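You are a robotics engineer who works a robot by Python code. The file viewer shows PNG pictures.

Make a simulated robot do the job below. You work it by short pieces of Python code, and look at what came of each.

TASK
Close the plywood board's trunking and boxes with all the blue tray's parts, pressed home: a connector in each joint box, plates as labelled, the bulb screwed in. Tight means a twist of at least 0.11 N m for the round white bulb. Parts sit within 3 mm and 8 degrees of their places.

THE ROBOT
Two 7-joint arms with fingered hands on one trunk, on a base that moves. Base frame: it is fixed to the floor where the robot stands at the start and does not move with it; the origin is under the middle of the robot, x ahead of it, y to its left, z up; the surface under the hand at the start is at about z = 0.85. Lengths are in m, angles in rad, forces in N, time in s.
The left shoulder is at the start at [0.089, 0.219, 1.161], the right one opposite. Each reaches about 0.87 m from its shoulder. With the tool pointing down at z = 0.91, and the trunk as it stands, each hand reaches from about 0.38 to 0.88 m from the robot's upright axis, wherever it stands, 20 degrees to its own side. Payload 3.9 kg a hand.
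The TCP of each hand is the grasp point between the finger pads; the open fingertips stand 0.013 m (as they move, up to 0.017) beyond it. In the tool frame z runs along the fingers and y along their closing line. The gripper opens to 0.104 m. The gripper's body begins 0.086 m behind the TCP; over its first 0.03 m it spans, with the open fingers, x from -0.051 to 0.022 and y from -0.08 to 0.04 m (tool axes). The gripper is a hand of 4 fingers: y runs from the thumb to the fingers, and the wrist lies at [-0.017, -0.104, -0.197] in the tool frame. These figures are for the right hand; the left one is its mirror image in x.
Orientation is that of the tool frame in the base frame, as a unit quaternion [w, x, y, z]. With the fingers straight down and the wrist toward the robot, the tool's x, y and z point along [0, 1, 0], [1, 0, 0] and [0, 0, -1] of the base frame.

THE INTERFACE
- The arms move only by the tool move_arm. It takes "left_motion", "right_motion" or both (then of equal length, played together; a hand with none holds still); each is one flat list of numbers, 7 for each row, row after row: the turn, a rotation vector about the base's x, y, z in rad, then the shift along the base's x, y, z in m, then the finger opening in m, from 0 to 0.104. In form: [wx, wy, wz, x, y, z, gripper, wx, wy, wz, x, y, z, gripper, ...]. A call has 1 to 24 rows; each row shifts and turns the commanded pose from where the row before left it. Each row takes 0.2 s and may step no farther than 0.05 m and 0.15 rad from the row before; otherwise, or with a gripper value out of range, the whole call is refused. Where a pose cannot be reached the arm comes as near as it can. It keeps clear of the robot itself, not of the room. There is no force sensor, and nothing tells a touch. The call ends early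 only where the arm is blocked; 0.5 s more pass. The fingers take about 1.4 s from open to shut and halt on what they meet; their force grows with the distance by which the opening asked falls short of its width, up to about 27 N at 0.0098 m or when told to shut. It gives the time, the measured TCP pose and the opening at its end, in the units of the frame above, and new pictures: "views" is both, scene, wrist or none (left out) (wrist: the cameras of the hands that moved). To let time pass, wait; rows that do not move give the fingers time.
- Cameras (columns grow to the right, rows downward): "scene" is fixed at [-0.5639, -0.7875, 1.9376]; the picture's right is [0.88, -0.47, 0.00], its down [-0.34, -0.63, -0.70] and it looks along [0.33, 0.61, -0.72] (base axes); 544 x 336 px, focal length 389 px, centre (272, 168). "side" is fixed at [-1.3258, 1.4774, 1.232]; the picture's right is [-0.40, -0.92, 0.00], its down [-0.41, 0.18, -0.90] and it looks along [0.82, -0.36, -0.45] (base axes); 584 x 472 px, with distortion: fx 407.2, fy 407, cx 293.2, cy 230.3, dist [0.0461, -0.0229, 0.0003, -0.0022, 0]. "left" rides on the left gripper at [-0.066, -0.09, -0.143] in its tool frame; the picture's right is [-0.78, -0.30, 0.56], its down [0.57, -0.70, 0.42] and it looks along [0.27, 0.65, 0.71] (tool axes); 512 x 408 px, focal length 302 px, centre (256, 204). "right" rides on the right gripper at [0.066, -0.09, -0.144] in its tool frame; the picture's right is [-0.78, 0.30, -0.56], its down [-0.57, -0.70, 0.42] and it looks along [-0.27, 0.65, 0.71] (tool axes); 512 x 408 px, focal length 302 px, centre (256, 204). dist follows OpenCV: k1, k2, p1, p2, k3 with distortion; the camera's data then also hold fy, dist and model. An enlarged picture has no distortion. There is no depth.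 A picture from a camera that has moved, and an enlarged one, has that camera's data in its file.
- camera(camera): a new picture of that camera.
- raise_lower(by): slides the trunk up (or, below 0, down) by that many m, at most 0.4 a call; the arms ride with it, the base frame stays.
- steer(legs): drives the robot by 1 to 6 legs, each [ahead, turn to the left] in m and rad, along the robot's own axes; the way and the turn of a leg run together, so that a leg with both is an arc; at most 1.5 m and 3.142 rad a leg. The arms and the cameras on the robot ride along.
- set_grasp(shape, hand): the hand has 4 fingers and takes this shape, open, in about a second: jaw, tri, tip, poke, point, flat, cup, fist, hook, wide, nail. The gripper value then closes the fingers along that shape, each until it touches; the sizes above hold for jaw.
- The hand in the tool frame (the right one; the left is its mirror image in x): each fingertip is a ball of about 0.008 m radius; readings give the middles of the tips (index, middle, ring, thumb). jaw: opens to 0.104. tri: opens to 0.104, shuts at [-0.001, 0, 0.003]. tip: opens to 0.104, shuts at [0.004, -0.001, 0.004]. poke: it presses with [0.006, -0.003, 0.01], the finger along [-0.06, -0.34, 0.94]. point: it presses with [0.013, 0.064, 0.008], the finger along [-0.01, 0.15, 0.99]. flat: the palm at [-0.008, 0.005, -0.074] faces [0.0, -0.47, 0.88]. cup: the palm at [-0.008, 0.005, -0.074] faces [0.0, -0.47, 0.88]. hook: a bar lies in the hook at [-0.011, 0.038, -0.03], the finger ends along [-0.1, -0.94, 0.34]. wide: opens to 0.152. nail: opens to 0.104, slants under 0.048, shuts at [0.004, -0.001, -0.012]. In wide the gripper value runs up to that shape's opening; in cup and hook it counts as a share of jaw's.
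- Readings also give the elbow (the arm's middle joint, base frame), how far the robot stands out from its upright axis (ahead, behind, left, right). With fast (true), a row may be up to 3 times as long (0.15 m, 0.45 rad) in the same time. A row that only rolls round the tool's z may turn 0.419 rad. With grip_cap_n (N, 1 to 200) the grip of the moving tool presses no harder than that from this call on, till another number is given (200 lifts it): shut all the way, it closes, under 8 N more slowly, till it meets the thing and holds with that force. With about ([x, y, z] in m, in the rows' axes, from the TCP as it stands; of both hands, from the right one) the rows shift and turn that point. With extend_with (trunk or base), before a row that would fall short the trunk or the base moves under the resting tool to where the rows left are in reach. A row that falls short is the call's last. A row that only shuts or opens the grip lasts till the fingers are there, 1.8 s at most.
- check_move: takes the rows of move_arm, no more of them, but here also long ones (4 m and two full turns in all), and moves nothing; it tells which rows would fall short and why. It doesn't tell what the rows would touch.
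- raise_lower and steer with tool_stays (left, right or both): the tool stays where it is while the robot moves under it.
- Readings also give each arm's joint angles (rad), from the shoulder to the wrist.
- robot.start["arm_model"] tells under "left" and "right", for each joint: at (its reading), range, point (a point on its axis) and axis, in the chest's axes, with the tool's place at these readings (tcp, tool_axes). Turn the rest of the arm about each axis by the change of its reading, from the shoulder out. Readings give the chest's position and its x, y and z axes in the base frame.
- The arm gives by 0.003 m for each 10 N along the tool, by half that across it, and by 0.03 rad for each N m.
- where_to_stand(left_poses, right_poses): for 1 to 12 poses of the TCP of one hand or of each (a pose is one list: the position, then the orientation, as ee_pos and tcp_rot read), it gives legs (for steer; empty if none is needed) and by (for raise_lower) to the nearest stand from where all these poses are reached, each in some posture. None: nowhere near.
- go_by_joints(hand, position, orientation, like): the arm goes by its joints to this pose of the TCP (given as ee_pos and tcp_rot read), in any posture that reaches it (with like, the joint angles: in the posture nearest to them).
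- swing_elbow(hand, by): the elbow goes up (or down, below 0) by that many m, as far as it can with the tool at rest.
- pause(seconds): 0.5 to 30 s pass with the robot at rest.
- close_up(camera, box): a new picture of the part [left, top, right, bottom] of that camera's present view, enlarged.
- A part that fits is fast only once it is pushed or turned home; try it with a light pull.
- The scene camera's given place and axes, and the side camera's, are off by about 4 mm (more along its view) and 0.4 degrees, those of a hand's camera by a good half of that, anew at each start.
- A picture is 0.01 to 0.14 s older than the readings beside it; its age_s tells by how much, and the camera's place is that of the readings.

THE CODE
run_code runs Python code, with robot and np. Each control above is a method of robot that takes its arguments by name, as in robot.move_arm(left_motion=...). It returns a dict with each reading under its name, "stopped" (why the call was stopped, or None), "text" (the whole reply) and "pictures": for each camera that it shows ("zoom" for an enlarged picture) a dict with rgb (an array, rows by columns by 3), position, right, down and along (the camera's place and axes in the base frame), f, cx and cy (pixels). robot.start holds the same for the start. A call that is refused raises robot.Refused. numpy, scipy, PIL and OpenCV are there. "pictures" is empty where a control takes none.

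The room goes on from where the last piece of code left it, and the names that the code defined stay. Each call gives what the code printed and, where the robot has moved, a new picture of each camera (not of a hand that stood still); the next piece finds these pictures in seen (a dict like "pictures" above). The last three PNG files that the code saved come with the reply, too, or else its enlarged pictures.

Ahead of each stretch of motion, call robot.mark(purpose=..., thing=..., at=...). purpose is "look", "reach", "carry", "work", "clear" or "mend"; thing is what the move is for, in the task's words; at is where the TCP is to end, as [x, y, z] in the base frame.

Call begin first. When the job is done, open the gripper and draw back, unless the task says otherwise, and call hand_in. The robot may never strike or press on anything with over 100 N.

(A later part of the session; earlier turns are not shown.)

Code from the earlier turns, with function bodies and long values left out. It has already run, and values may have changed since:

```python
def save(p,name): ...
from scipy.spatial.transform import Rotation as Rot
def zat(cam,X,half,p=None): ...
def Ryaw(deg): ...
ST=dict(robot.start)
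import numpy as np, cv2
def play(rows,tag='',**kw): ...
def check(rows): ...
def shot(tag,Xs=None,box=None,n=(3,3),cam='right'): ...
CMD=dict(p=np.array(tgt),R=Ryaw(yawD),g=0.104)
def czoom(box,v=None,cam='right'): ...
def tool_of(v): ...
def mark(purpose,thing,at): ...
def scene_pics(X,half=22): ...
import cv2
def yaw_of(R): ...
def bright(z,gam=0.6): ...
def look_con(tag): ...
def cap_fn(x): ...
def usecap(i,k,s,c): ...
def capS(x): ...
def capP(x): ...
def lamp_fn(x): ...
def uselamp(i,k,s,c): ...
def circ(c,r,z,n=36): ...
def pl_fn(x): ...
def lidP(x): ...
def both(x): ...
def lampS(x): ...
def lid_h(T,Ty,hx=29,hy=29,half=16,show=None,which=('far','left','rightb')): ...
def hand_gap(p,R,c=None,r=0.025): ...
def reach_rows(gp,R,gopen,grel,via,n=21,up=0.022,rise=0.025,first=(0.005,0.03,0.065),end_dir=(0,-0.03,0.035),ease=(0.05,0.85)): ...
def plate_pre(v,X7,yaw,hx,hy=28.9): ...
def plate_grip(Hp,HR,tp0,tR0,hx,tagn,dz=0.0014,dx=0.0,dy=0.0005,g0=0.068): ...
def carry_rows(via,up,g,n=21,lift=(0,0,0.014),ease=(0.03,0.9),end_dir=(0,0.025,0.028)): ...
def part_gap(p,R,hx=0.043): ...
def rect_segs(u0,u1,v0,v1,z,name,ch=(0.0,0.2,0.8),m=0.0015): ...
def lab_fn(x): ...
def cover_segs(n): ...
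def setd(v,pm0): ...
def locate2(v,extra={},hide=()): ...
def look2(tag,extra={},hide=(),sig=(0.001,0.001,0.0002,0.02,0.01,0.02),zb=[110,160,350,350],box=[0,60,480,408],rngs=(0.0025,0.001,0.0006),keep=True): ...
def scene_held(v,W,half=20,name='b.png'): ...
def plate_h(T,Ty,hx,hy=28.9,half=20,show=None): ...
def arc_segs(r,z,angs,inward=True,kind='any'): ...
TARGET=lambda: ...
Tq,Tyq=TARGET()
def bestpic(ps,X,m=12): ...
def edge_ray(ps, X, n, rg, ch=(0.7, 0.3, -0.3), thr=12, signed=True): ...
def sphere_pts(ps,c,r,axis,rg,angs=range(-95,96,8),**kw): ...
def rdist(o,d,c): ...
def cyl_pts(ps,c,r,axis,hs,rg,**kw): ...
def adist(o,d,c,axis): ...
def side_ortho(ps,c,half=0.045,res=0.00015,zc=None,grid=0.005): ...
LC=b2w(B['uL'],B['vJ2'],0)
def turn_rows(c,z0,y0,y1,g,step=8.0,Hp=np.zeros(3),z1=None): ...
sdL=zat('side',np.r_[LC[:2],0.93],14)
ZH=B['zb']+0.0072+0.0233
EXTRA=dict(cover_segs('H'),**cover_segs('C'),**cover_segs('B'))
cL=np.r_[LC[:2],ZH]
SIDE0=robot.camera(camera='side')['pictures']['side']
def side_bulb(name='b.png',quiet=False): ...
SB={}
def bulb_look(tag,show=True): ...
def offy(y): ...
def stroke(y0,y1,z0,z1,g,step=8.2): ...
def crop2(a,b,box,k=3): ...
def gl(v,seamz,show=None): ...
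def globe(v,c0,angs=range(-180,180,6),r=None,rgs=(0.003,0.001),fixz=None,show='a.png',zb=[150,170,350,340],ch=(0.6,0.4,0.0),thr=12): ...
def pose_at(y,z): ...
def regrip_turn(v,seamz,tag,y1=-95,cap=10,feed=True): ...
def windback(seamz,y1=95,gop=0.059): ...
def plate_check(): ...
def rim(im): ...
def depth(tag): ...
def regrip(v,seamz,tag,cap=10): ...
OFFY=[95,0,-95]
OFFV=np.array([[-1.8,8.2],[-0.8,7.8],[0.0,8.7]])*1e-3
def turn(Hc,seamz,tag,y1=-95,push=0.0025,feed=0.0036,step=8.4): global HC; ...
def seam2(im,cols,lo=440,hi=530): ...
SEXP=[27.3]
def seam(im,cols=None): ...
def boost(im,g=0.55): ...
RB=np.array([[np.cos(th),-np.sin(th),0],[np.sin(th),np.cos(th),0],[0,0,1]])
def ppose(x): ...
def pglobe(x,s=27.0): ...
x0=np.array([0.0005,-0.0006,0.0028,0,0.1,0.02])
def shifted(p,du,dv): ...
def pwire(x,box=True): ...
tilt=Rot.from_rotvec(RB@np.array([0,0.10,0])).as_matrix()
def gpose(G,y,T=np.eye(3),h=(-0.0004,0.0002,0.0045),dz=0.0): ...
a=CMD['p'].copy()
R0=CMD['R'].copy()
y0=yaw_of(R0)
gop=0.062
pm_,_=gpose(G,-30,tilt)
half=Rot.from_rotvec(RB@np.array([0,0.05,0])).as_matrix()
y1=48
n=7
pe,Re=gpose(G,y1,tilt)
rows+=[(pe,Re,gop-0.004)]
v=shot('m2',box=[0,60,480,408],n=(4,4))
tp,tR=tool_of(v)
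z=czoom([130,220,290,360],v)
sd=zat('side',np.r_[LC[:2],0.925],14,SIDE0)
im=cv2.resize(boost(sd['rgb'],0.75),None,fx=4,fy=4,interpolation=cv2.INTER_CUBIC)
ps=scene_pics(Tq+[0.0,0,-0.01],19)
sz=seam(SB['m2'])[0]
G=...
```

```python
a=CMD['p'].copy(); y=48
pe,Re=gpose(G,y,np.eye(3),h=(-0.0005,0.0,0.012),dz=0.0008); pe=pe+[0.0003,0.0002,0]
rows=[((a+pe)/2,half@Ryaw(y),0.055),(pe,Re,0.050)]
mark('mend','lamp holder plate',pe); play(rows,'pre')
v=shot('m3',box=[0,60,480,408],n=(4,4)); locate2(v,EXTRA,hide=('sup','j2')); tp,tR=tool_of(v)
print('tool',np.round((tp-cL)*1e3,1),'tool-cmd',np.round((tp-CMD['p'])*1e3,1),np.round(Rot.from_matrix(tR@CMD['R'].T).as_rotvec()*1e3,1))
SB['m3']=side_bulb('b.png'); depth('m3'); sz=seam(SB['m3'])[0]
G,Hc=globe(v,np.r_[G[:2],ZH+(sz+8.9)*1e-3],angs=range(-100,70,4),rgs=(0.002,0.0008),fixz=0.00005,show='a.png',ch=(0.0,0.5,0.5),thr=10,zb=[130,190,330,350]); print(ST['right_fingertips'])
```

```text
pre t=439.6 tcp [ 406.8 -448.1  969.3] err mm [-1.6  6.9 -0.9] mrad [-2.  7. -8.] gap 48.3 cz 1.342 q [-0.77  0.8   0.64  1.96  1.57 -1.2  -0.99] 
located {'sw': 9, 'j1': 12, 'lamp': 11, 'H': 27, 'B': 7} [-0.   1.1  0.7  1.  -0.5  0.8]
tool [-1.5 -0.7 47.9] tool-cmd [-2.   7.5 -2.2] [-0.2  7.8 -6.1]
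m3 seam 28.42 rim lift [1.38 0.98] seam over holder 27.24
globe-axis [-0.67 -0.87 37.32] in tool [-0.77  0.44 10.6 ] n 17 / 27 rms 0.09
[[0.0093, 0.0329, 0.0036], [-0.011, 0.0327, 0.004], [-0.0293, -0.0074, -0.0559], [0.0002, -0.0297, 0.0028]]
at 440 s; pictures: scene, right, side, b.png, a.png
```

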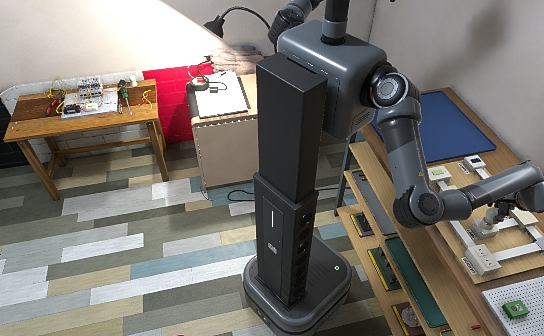

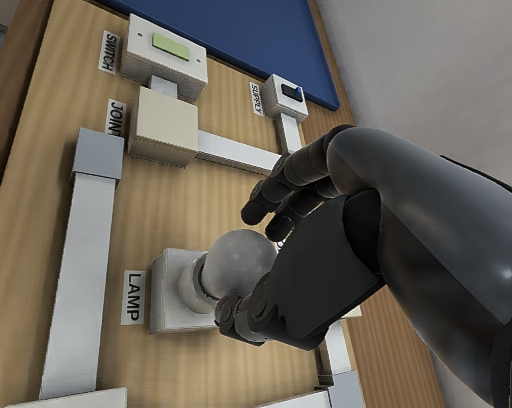

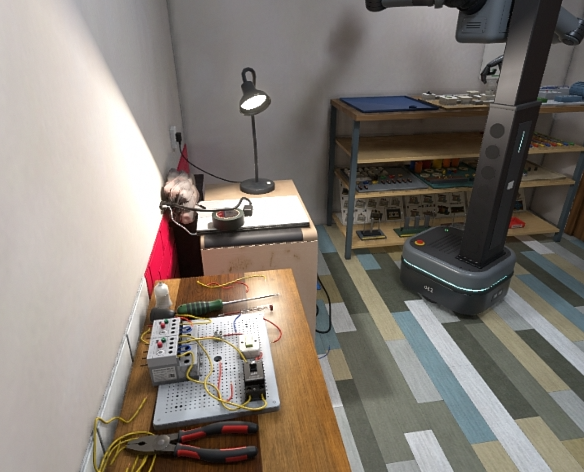

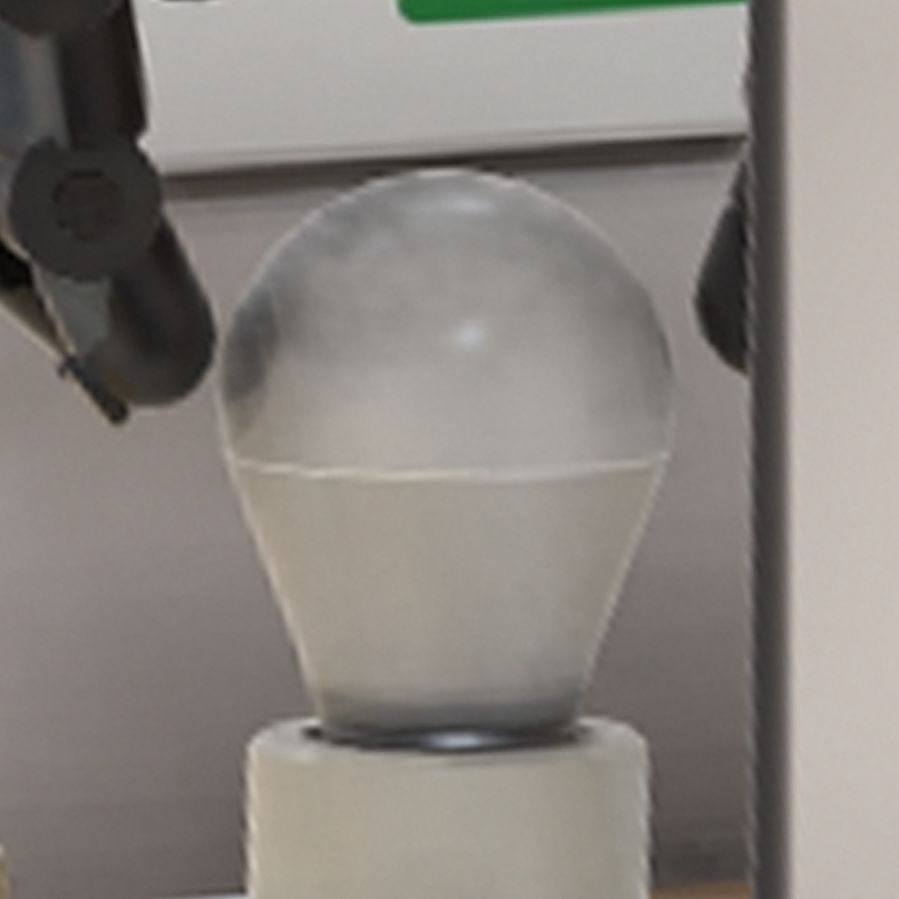

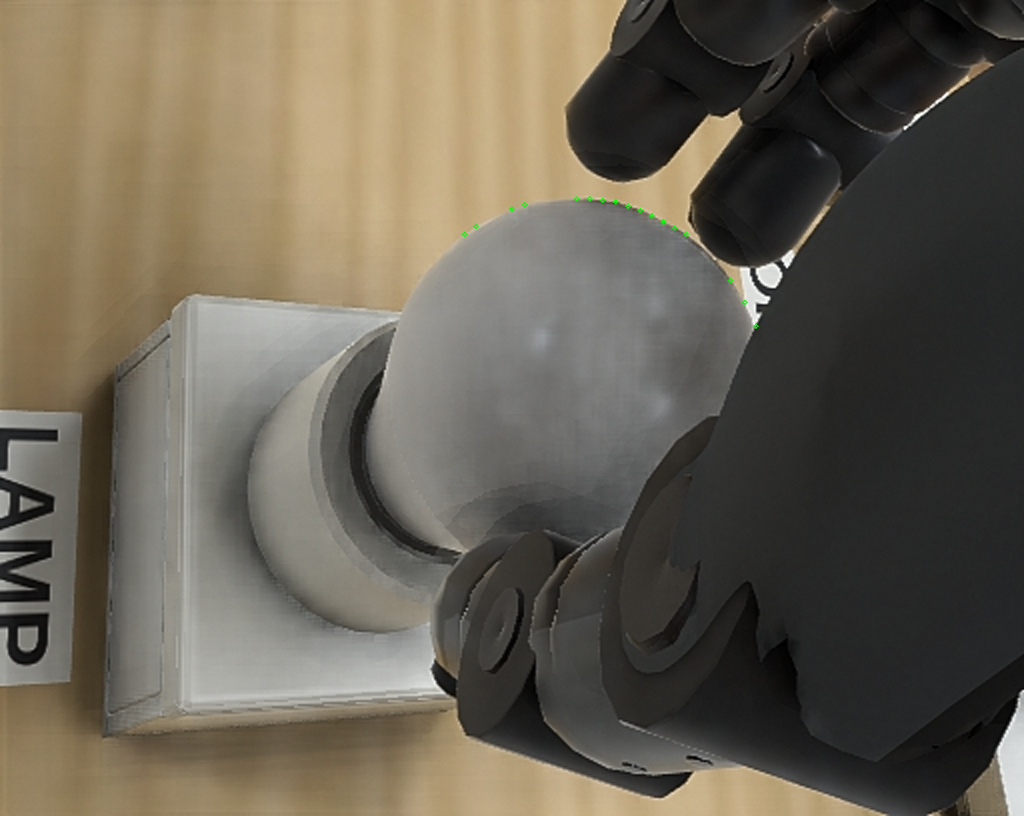

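```python
a=CMD['p'].copy(); R=CMD['R']; gq=0.024
mark('mend','lamp holder plate',a+[0,0,-0.0095])
play([(a,R,gq)]+[(a+[0,0,-0.0095*k/4],R,gq) for k in range(1,5)],'press',grip_cap_n=14)
LOG=[]
def probe(tag,show=True):
    global v,G,Hc,sz
    v=shot(tag,box=[0,60,480,408],n=(4,4)); locate2(v,EXTRA,hide=('sup','j2')); tp,tR=tool_of(v)
    e=np.round(Rot.from_matrix(tR@CMD['R'].T).as_rotvec()*1e3,1)
    print('tool',np.round((tp-cL)*1e3,1),'tool-cmd',np.round((tp-CMD['p'])*1e3,1),e)
    SB[tag]=side_bulb('b.png' if show else None); print(seam(SB[tag])); depth(tag); sz=seam(SB[tag])[0]
    G,Hc=globe(v,np.r_[G[:2],ZH+(sz+8.9)*1e-3],angs=range(-100,70,4),rgs=(0.002,0.0008),fixz=0.00005,show='a.png' if show else None,ch=(0.0,0.5,0.5),thr=10,zb=[130,190,330,350]); print(ST['right_fingertips'])
    LOG.append((tag,v,CMD['p'].copy(),CMD['R'].copy(),e))
SEXP[0]=27.8
probe('p1')
sdN=zat('side',np.r_[LC[:2],0.93],14); save(crop2(sdL,sdN,[130,260,380,460]),'c.png')
```

```text
press t=441.3 tcp [ 407.4 -447.2  965.8] err mm [-1.   7.8  5.1] mrad [-4.  1. -8.] gap 36.3 cz 1.342 q [-0.76  0.79  0.63  1.95  1.57 -1.19 -1.  ] 
located {'sw': 10, 'j1': 10, 'lamp': 10, 'H': 29, 'C': 2, 'B': 6} [ 0.2  0.2  0.6  1.9 -0.9  0.4]
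tool [-1.  -0.2 45.5] tool-cmd [-1.6  8.   4.8] [-3.1  3.5 -6.7]
(27.16, [27.09, 27.18, 27.11, 27.19, 27.16, 27.2])
p1 seam 27.16 rim lift [-0.01 -0.27] seam over holder 27.3
globe-axis [-0.61 -0.82 36.06] in tool [-0.76 -0.13  9.42] n 22 / 27 rms 0.065
[[0.0086, 0.025, 0.0042], [-0.0105, 0.0253, 0.0034], [-0.03, -0.0063, -0.0626], [0.0002, -0.0245, 0.0018]]
at 441 s; pictures: scene, right, side, b.png, a.png, c.png
```

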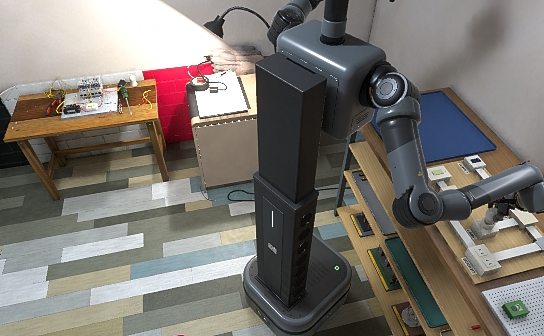

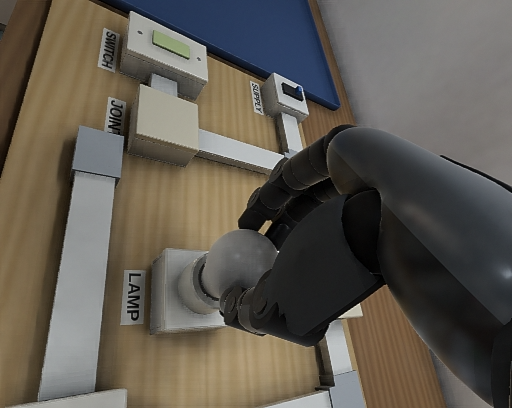

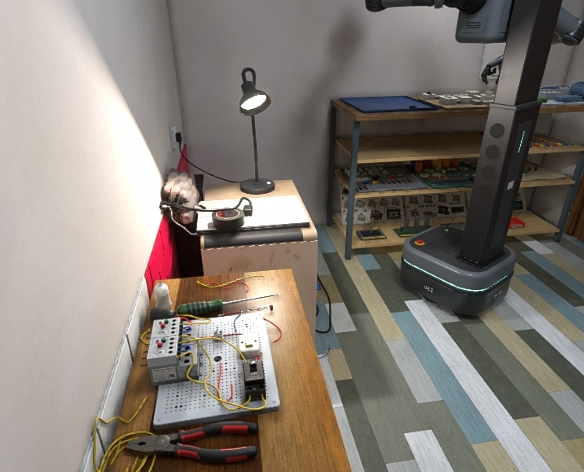

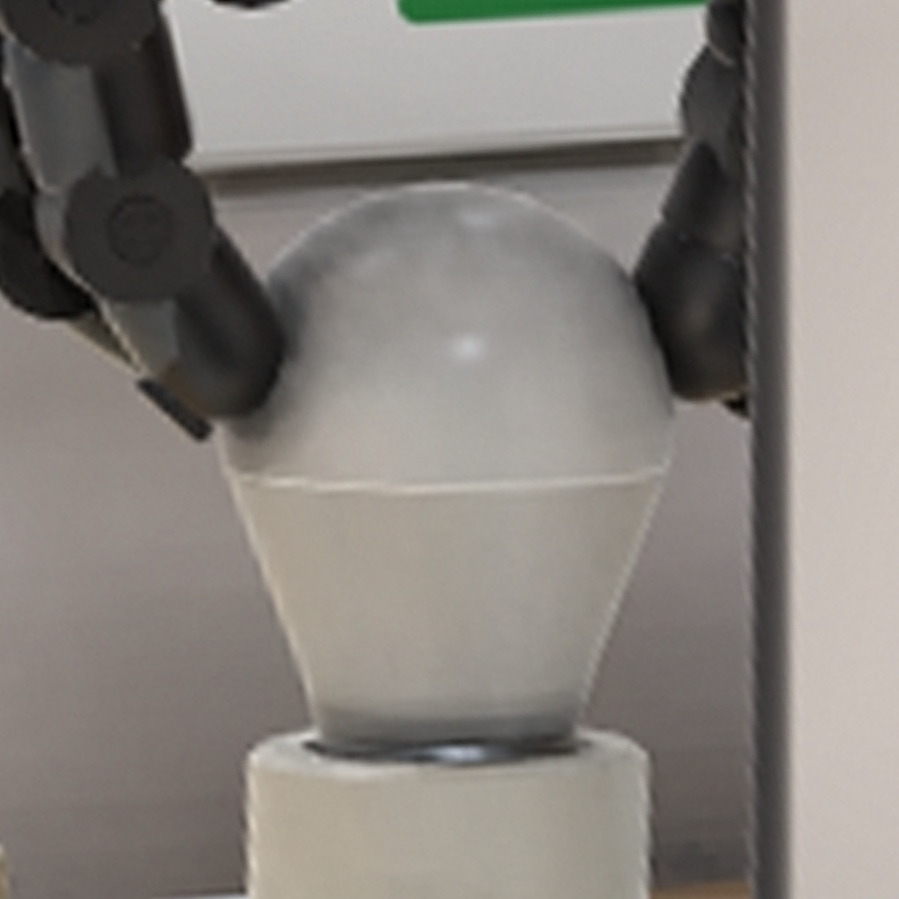

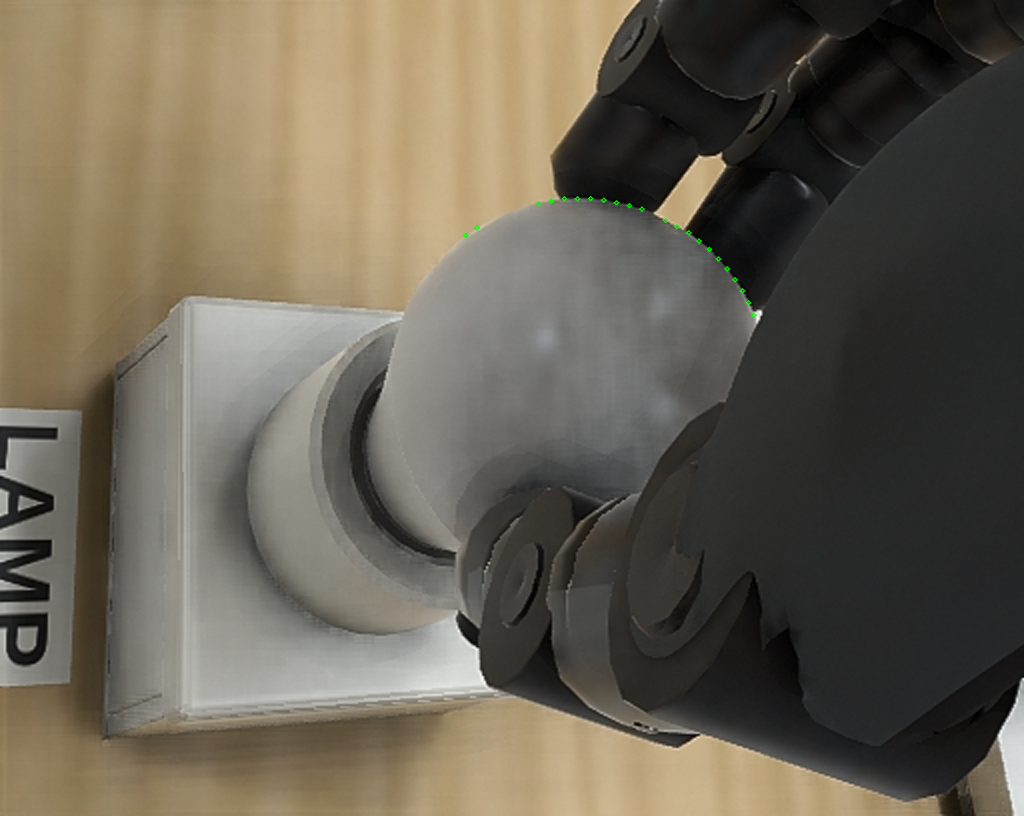

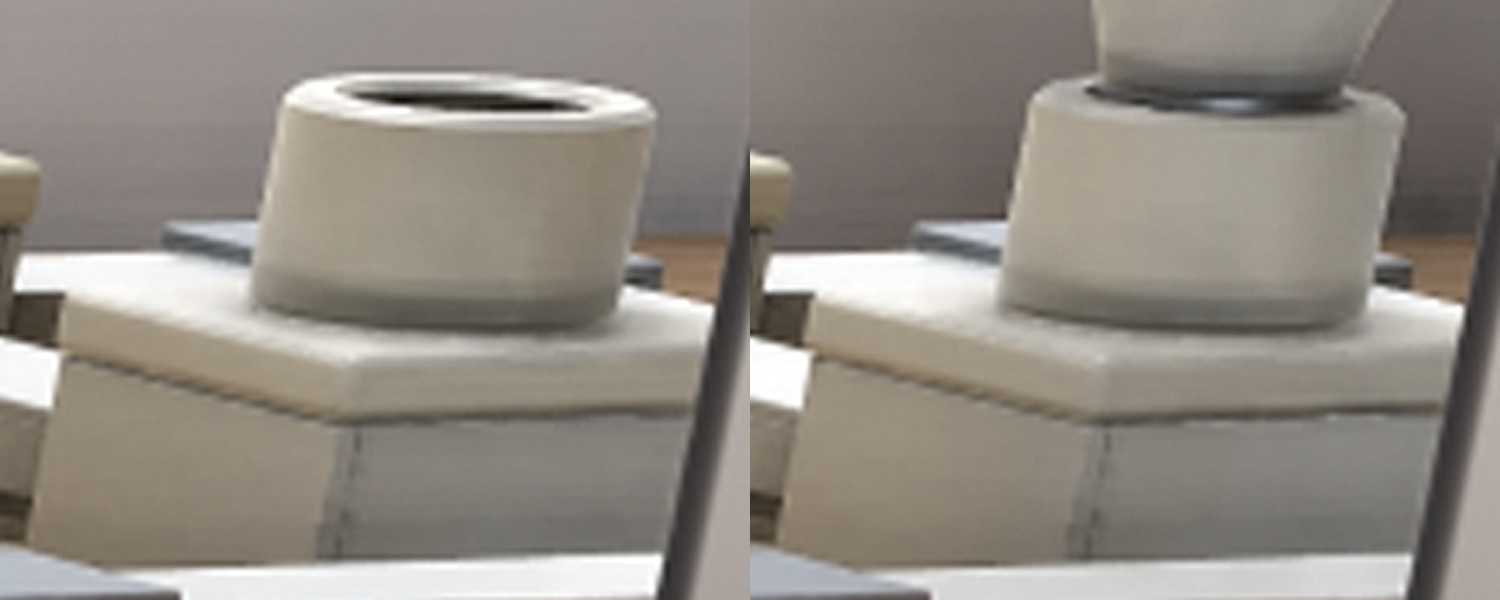

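```python
def twist(deg,n=2):
    a=CMD['p'].copy(); R0=CMD['R'].copy(); y0=yaw_of(R0); h=np.r_[Hc[:2],0]; rows=[]
    for k in range(1,n+1):
        y=y0-deg*k/n; R=Ryaw(y); rows.append((a+(R0-R)@h+offy(y0)-offy(y),R,gq))
    mark('work','bulb',rows[-1][0]); play(rows,'twist')
SEXP[0]=27.2
twist(7); probe('p2')
```

```text
twist t=442.1 tcp [ 407.3 -447.2  965.1] err mm [-1.1  7.7  4.4] mrad [-4. -0.  1.] gap 35.9 cz 1.342 q [-0.78  0.76  0.63  2.    1.5  -1.13 -0.88] 
located {'sw': 7, 'j1': 7, 'lamp': 11, 'H': 26, 'B': 9} [-0.6  0.3 -0.5 -0.2 -0.2  0.4]
tool [-1.3  1.  45.1] tool-cmd [-1.8  9.1  4.4] [-3.6  2.5  2.8]
(27.16, [27.09, 27.18, 27.13, 27.2, 27.19, 27.19])
p2 seam 27.16 rim lift [ 0.   -0.32] seam over holder 27.32
globe-axis [-0.7  -0.71 36.06] in tool [-1.64 -0.67  9.02] n 24 / 28 rms 0.075
[[0.0092, 0.024, 0.0039], [-0.0105, 0.0253, 0.0034], [-0.0301, -0.004, -0.0651], [-0.0027, -0.0269, 0.002]]
at 442 s; pictures: scene, right, side, b.png, a.png
```

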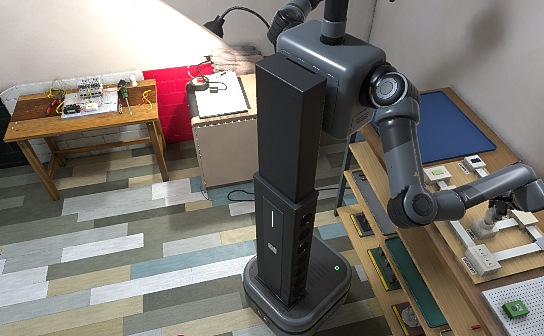

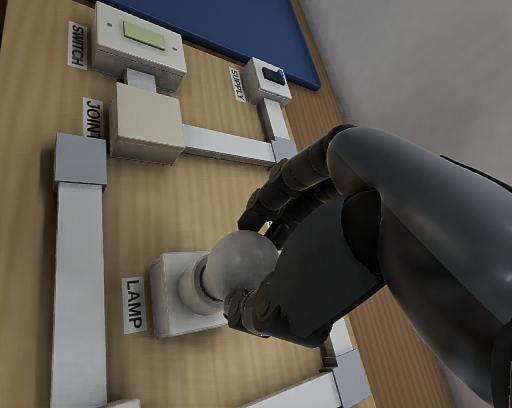

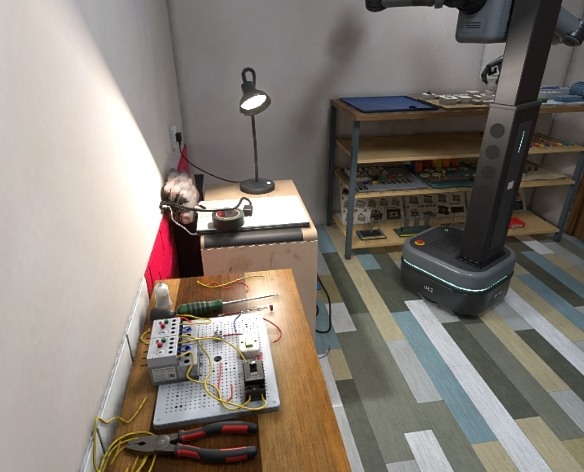

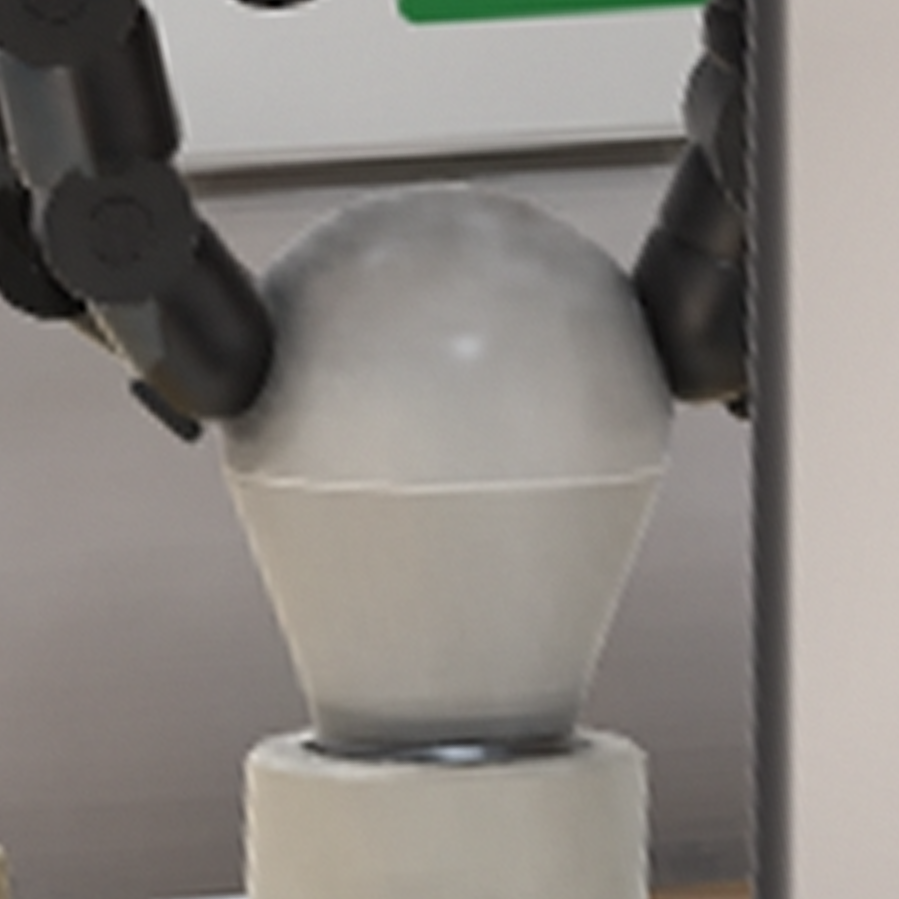

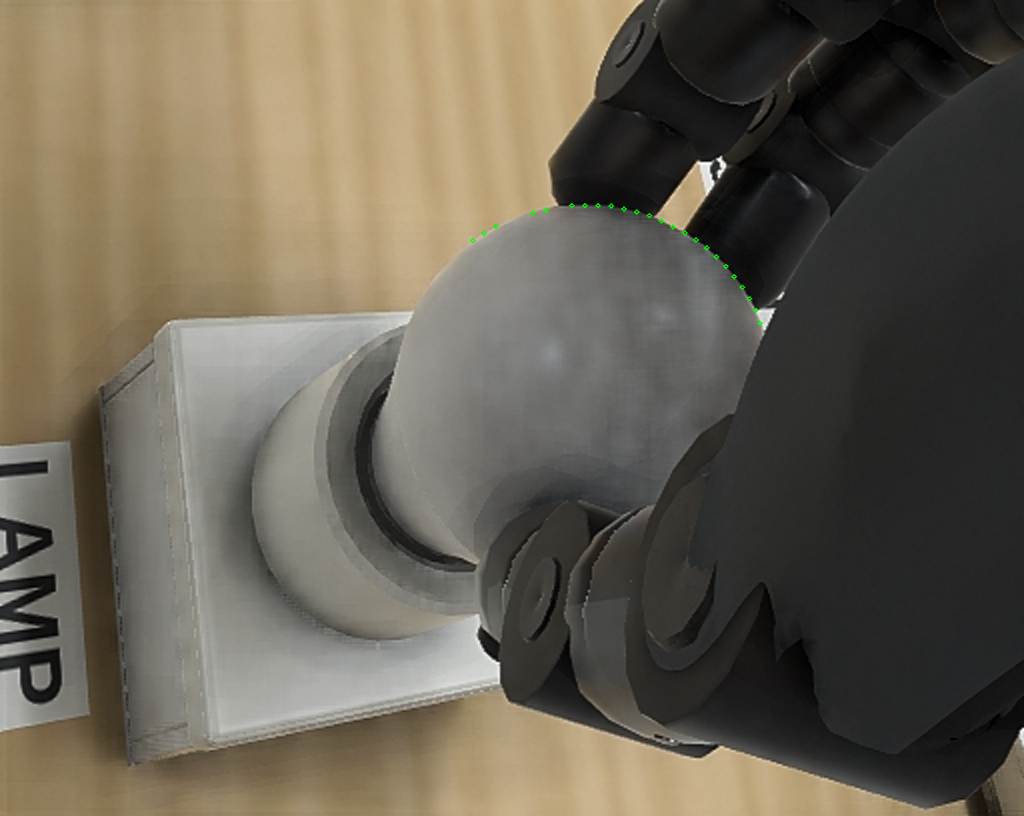

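```python
Hc=np.array([-0.0009,-0.0003,0.009])
twist(7); probe('p3')
```

```text
twist t=443.0 tcp [ 406.4 -446.6  965.9] err mm [-2.   8.2  5.2] mrad [-3.  4.  8.] gap 35.2 cz 1.342 q [-0.8   0.73  0.63  2.04  1.43 -1.08 -0.75] 
located {'sw': 7, 'j1': 10, 'lamp': 11, 'H': 28, 'B': 15} [ 0.  -0.3  0.9 -0.2 -0.4 -0.4]
tool [-0.5  0.9 45.6] tool-cmd [-1.1  8.9  4.9] [-4.7  3.4  8. ]
(27.14, [27.07, 27.17, 27.1, 27.18, 27.15, 27.19])
p3 seam 27.14 rim lift [-0.02 -0.34] seam over holder 27.32
globe-axis [-0.29  0.12 36.04] in tool [-0.75 -0.24  9.53] n 25 / 29 rms 0.062
[[0.0092, 0.0256, 0.0038], [-0.0105, 0.0253, 0.0034], [-0.0301, -0.004, -0.0651], [-0.0042, -0.0268, 0.0021]]
at 443 s; pictures: scene, right, side, b.png, a.png
```

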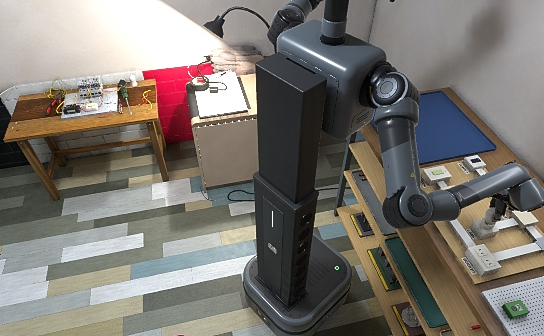

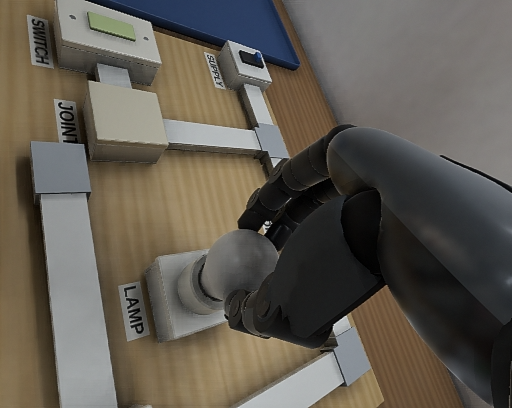

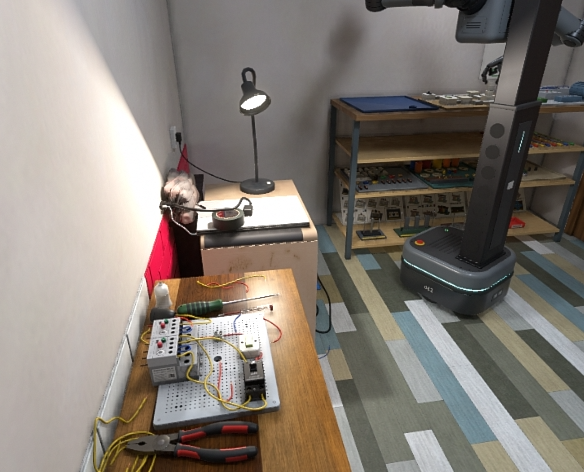

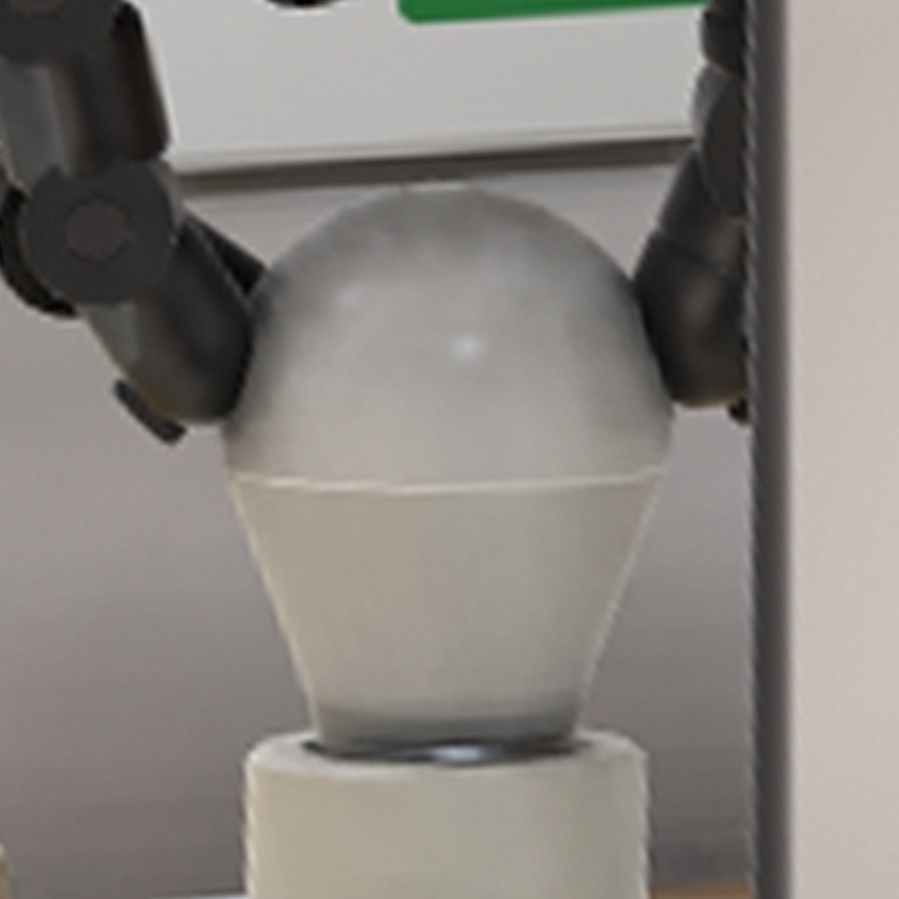

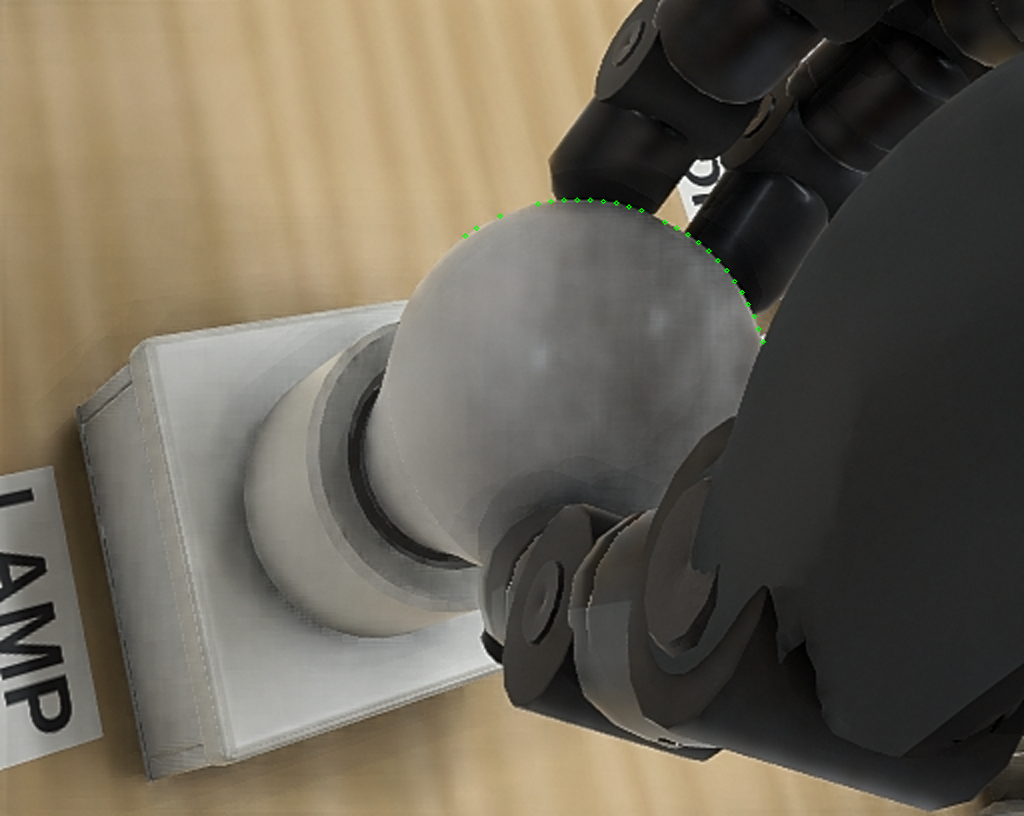

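```python
a=CMD['p'].copy(); R=CMD['R']
mark('clear','bulb',a+[0,0,0.04])
play([(a+[0,0,0.002],R,0.06),(a+[0,0,0.005],R,0.06),(a+[0,0,0.012],R,0.06),(a+[0,0,0.025],R,0.06),(a+[0,0,0.04],R,0.06)],'release')
SB['r1']=side_bulb('b.png'); print(seam(SB['r1'])); depth('r1')
_=plate_check()
ps=scene_pics(Tq+[0.0,0,-0.005],19); save(cv2.resize(boost(ps[0]['rgb'],0.75),None,fx=2.5,fy=2.5,interpolation=cv2.INTER_CUBIC),'d.png')
```

```text
release t=444.4 tcp [ 407.5 -448.7  999.8] err mm [-0.9  6.1 -0.9] mrad [-1.  3. -8.] gap 58.6 cz 1.342 q [-0.84  0.74  0.71  2.1   1.46 -1.13 -0.7 ] 
(27.18, [27.18, 27.21, 27.14, 27.19, 27.16, 27.2])
r1 seam 27.18 rim lift [-0.01 -0.17] seam over holder 27.27
{'+yt': [0.6, 0.9, 0.7], '-yb': [0.5, 0.5, 0.6, 0.7, 0.1], '+xt': [0.8, 0.5, 0.5, -2.0], '-xb': [4.9]}
at 444 s; pictures: scene, right, side, b.png, c.png, d.png
```

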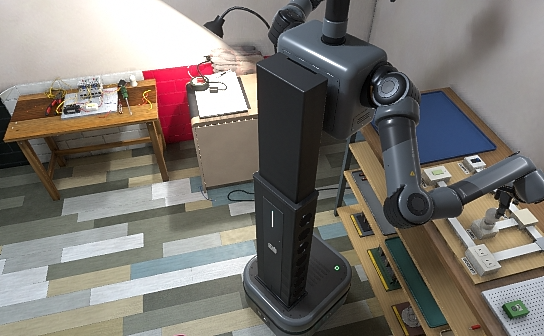

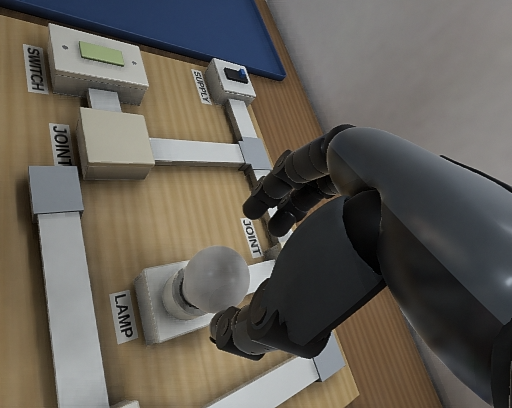

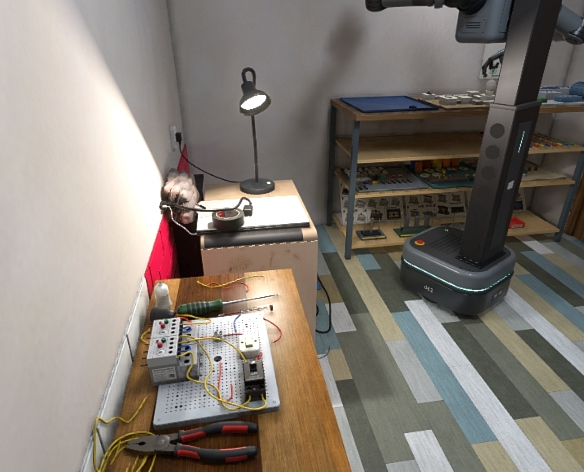

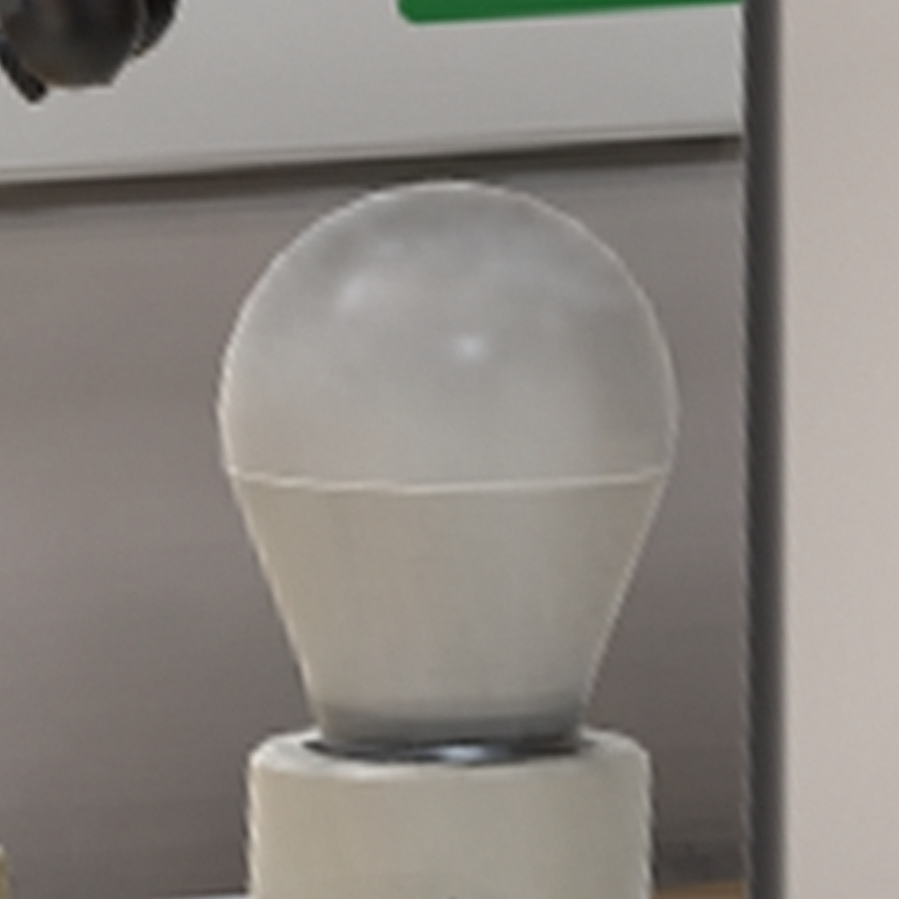

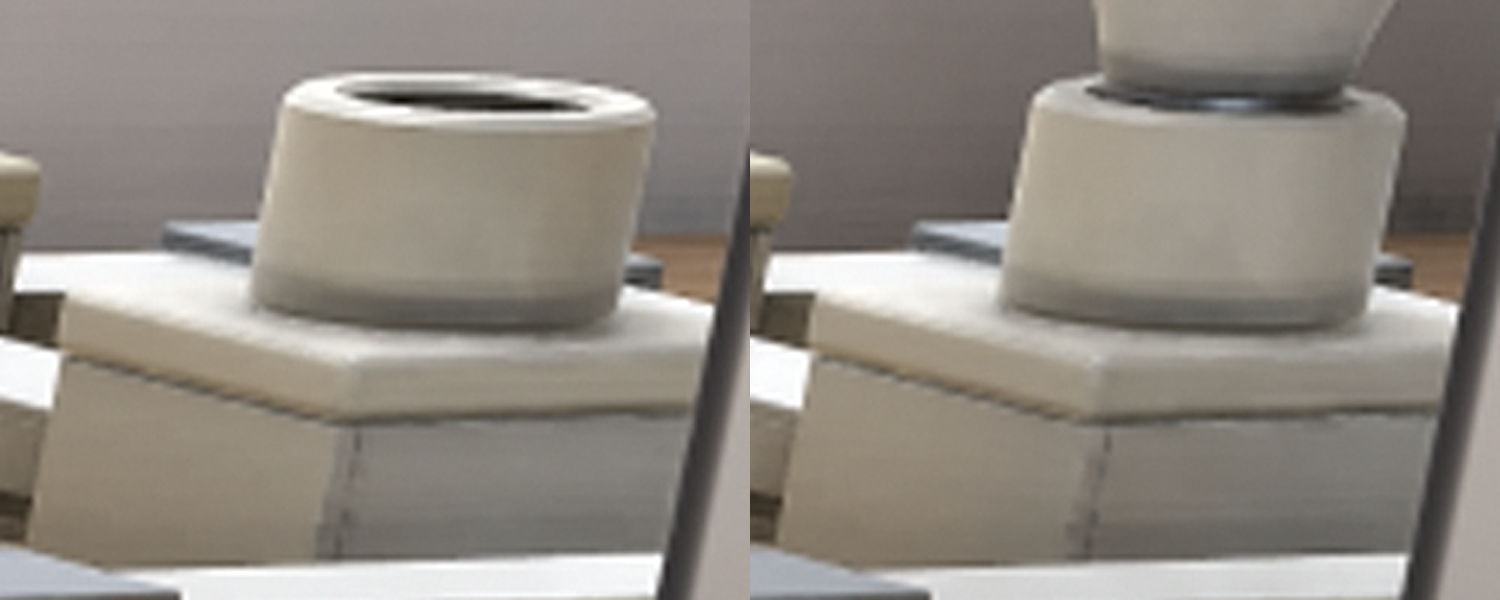

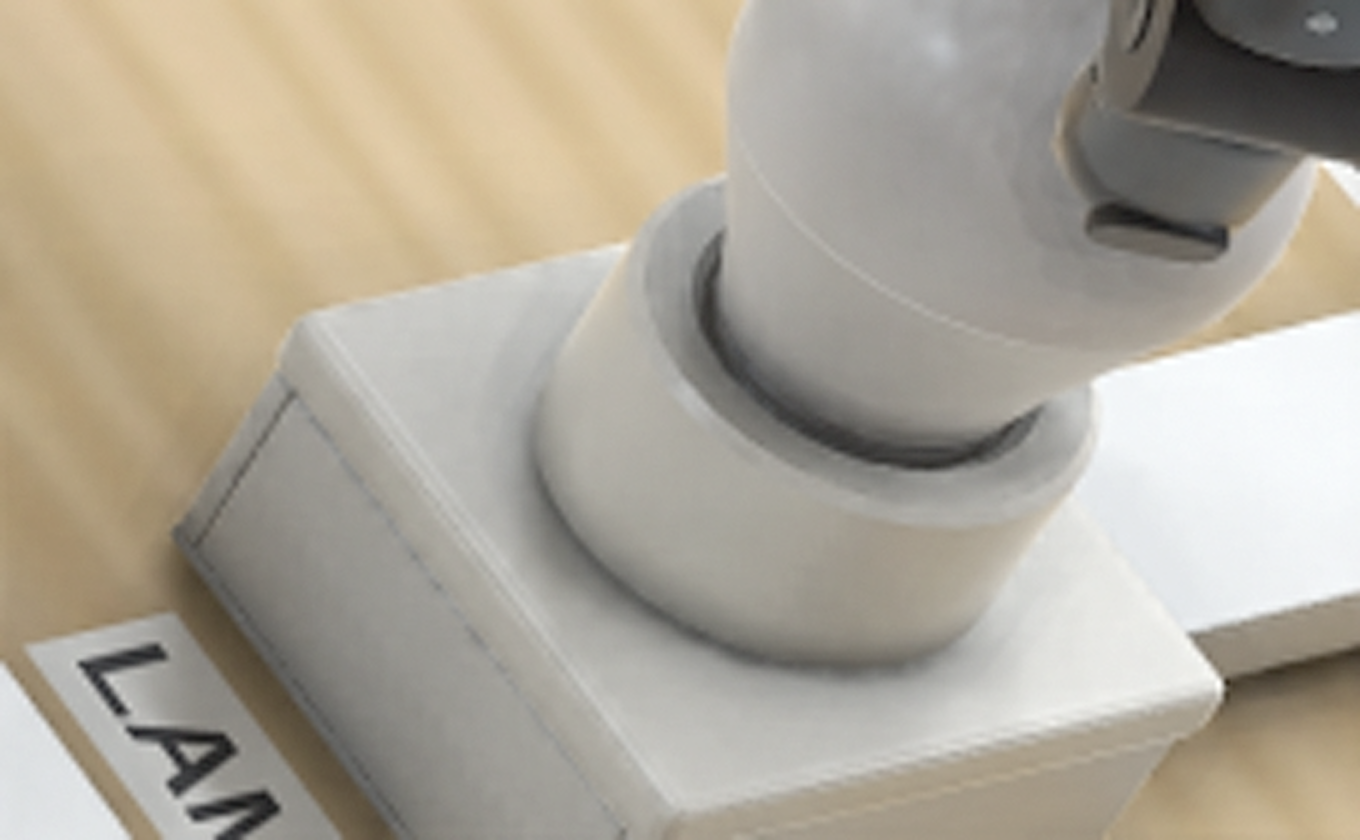

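```python
vR=shot('fin1',box=[0,0,400,408],n=(4,4))
a=CMD['p'].copy(); R=CMD['R']; y0=yaw_of(R)
end=a+np.array([0.0,0.0,0.125])+np.array([-0.02,0.01,0])
rows=[(a+(end-a)*s,Ryaw(y0-12*s),0.07) for s in (0.15,0.4,0.68,0.9,1.0)]
print(check(rows))
mark('clear','plywood board',end); play(rows,'away')
vF=shot('fin2',box=[0,0,512,408],n=(4,4))
```

```text
every row is in reach
right fingertips at the last pose, as now bent (base frame): [[0.419, -0.415, 1.121], [0.427, -0.435, 1.121], [0.392, -0.469, 1.179], [0.352, -0.454, 1.123]]
away t=445.8 tcp [ 387.8 -437.7 1127.3] err mm [-0.6  7.1  1.6] mrad [  0.   7. -11.] gap 66.4 cz 1.343 q [-0.84  0.65  1.03  2.38  1.44 -1.37 -0.32]
at 446 s; pictures: scene, right, side, 4275_zoom.png, 4276_zoom.png, 4277_zoom.png
```

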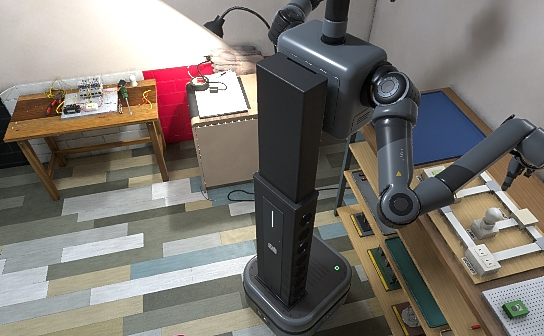

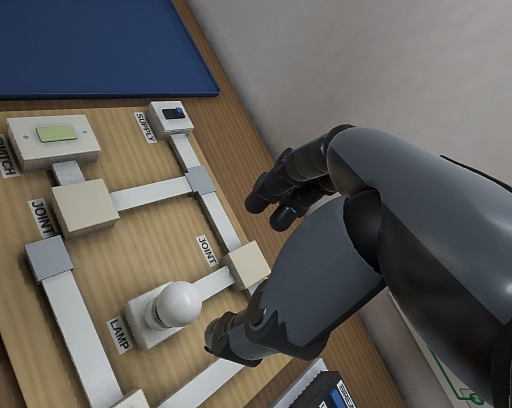

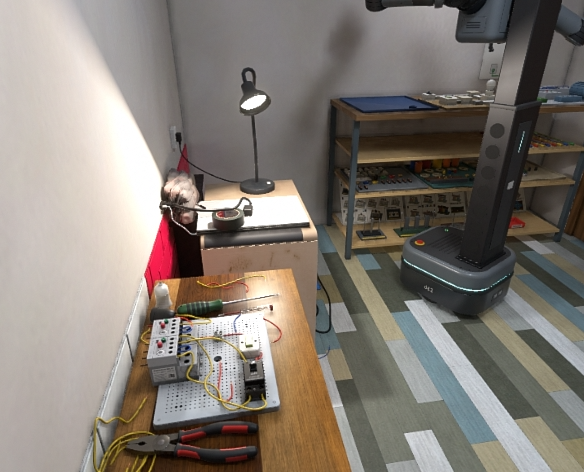

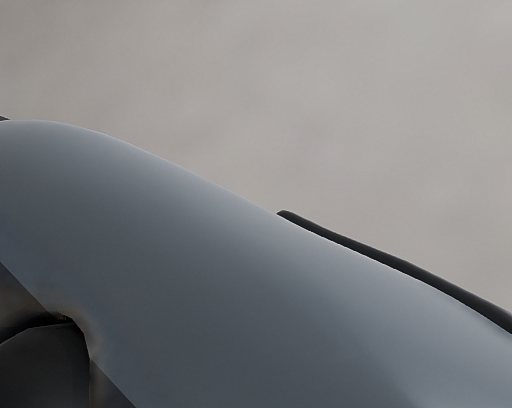

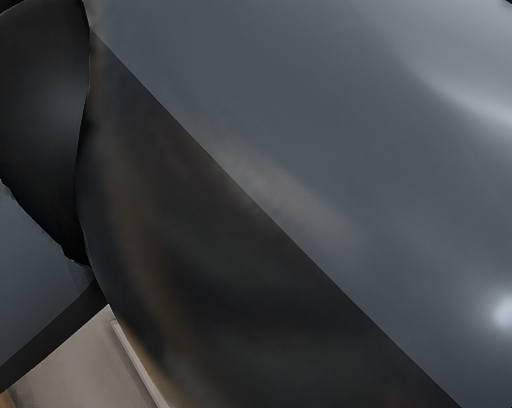

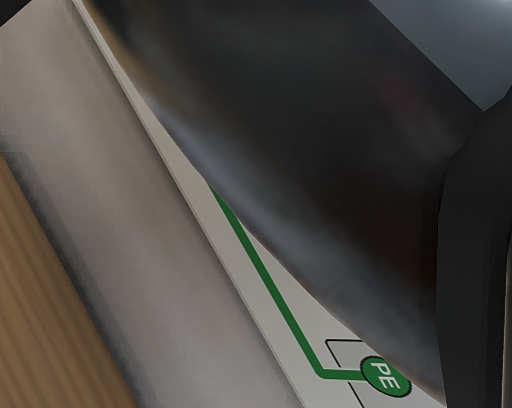

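```python
def stitch(cam,box,nx,ny,k):
    l,t,r,b=box; w=(r-l)/nx; h=(b-t)/ny; base=robot.camera(camera=cam)['pictures'][cam]
    out=np.zeros((int((b-t)*k),int((r-l)*k),3),np.uint8)
    for i in range(nx):
        for j in range(ny):
            bx=[int(l+i*w),int(t+j*h),int(l+(i+1)*w),int(t+(j+1)*h)]
            z=robot.close_up(camera=cam,box=bx)['pictures']['zoom']
            y0_,y1_,x0_,x1_=int((bx[1]-t)*k),int((bx[3]-t)*k),int((bx[0]-l)*k),int((bx[2]-l)*k)
            uu,vv=np.meshgrid(l+(np.arange(x0_,x1_)+.5)/k,t+(np.arange(y0_,y1_)+.5)/k)
            D=base['along']+((uu-base['cx'])/base['f'])[...,None]*base['right']+((vv-base['cy'])/base['f'])[...,None]*base['down']
            U=((D@z['right'])/(D@z['along'])*z['f']+z['cx']-.5).astype(np.float32); V=((D@z['down'])/(D@z['along'])*z['f']+z['cy']-.5).astype(np.float32)
            out[y0_:y1_,x0_:x1_]=cv2.remap(np.ascontiguousarray(z['rgb']),U,V,cv2.INTER_CUBIC,borderMode=cv2.BORDER_REPLICATE)
    return out
save(stitch('scene',[424,160,544,296],2,4,10),'d.png')
save(stitch('right',[0,90,300,408],3,4,4.5),'a.png')
z1=robot.close_up(camera='side',box=[415,78,461,115])['pictures']['zoom']['rgb']; z2=robot.close_up(camera='side',box=[456,73,502,110])['pictures']['zoom']['rgb']
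save(cv2.resize(np.concatenate([z1,z2],1),None,fx=1.5,fy=1.5,interpolation=cv2.INTER_CUBIC),'c.png')
```

```text
at 446 s; pictures: d.png, a.png, c.png
```

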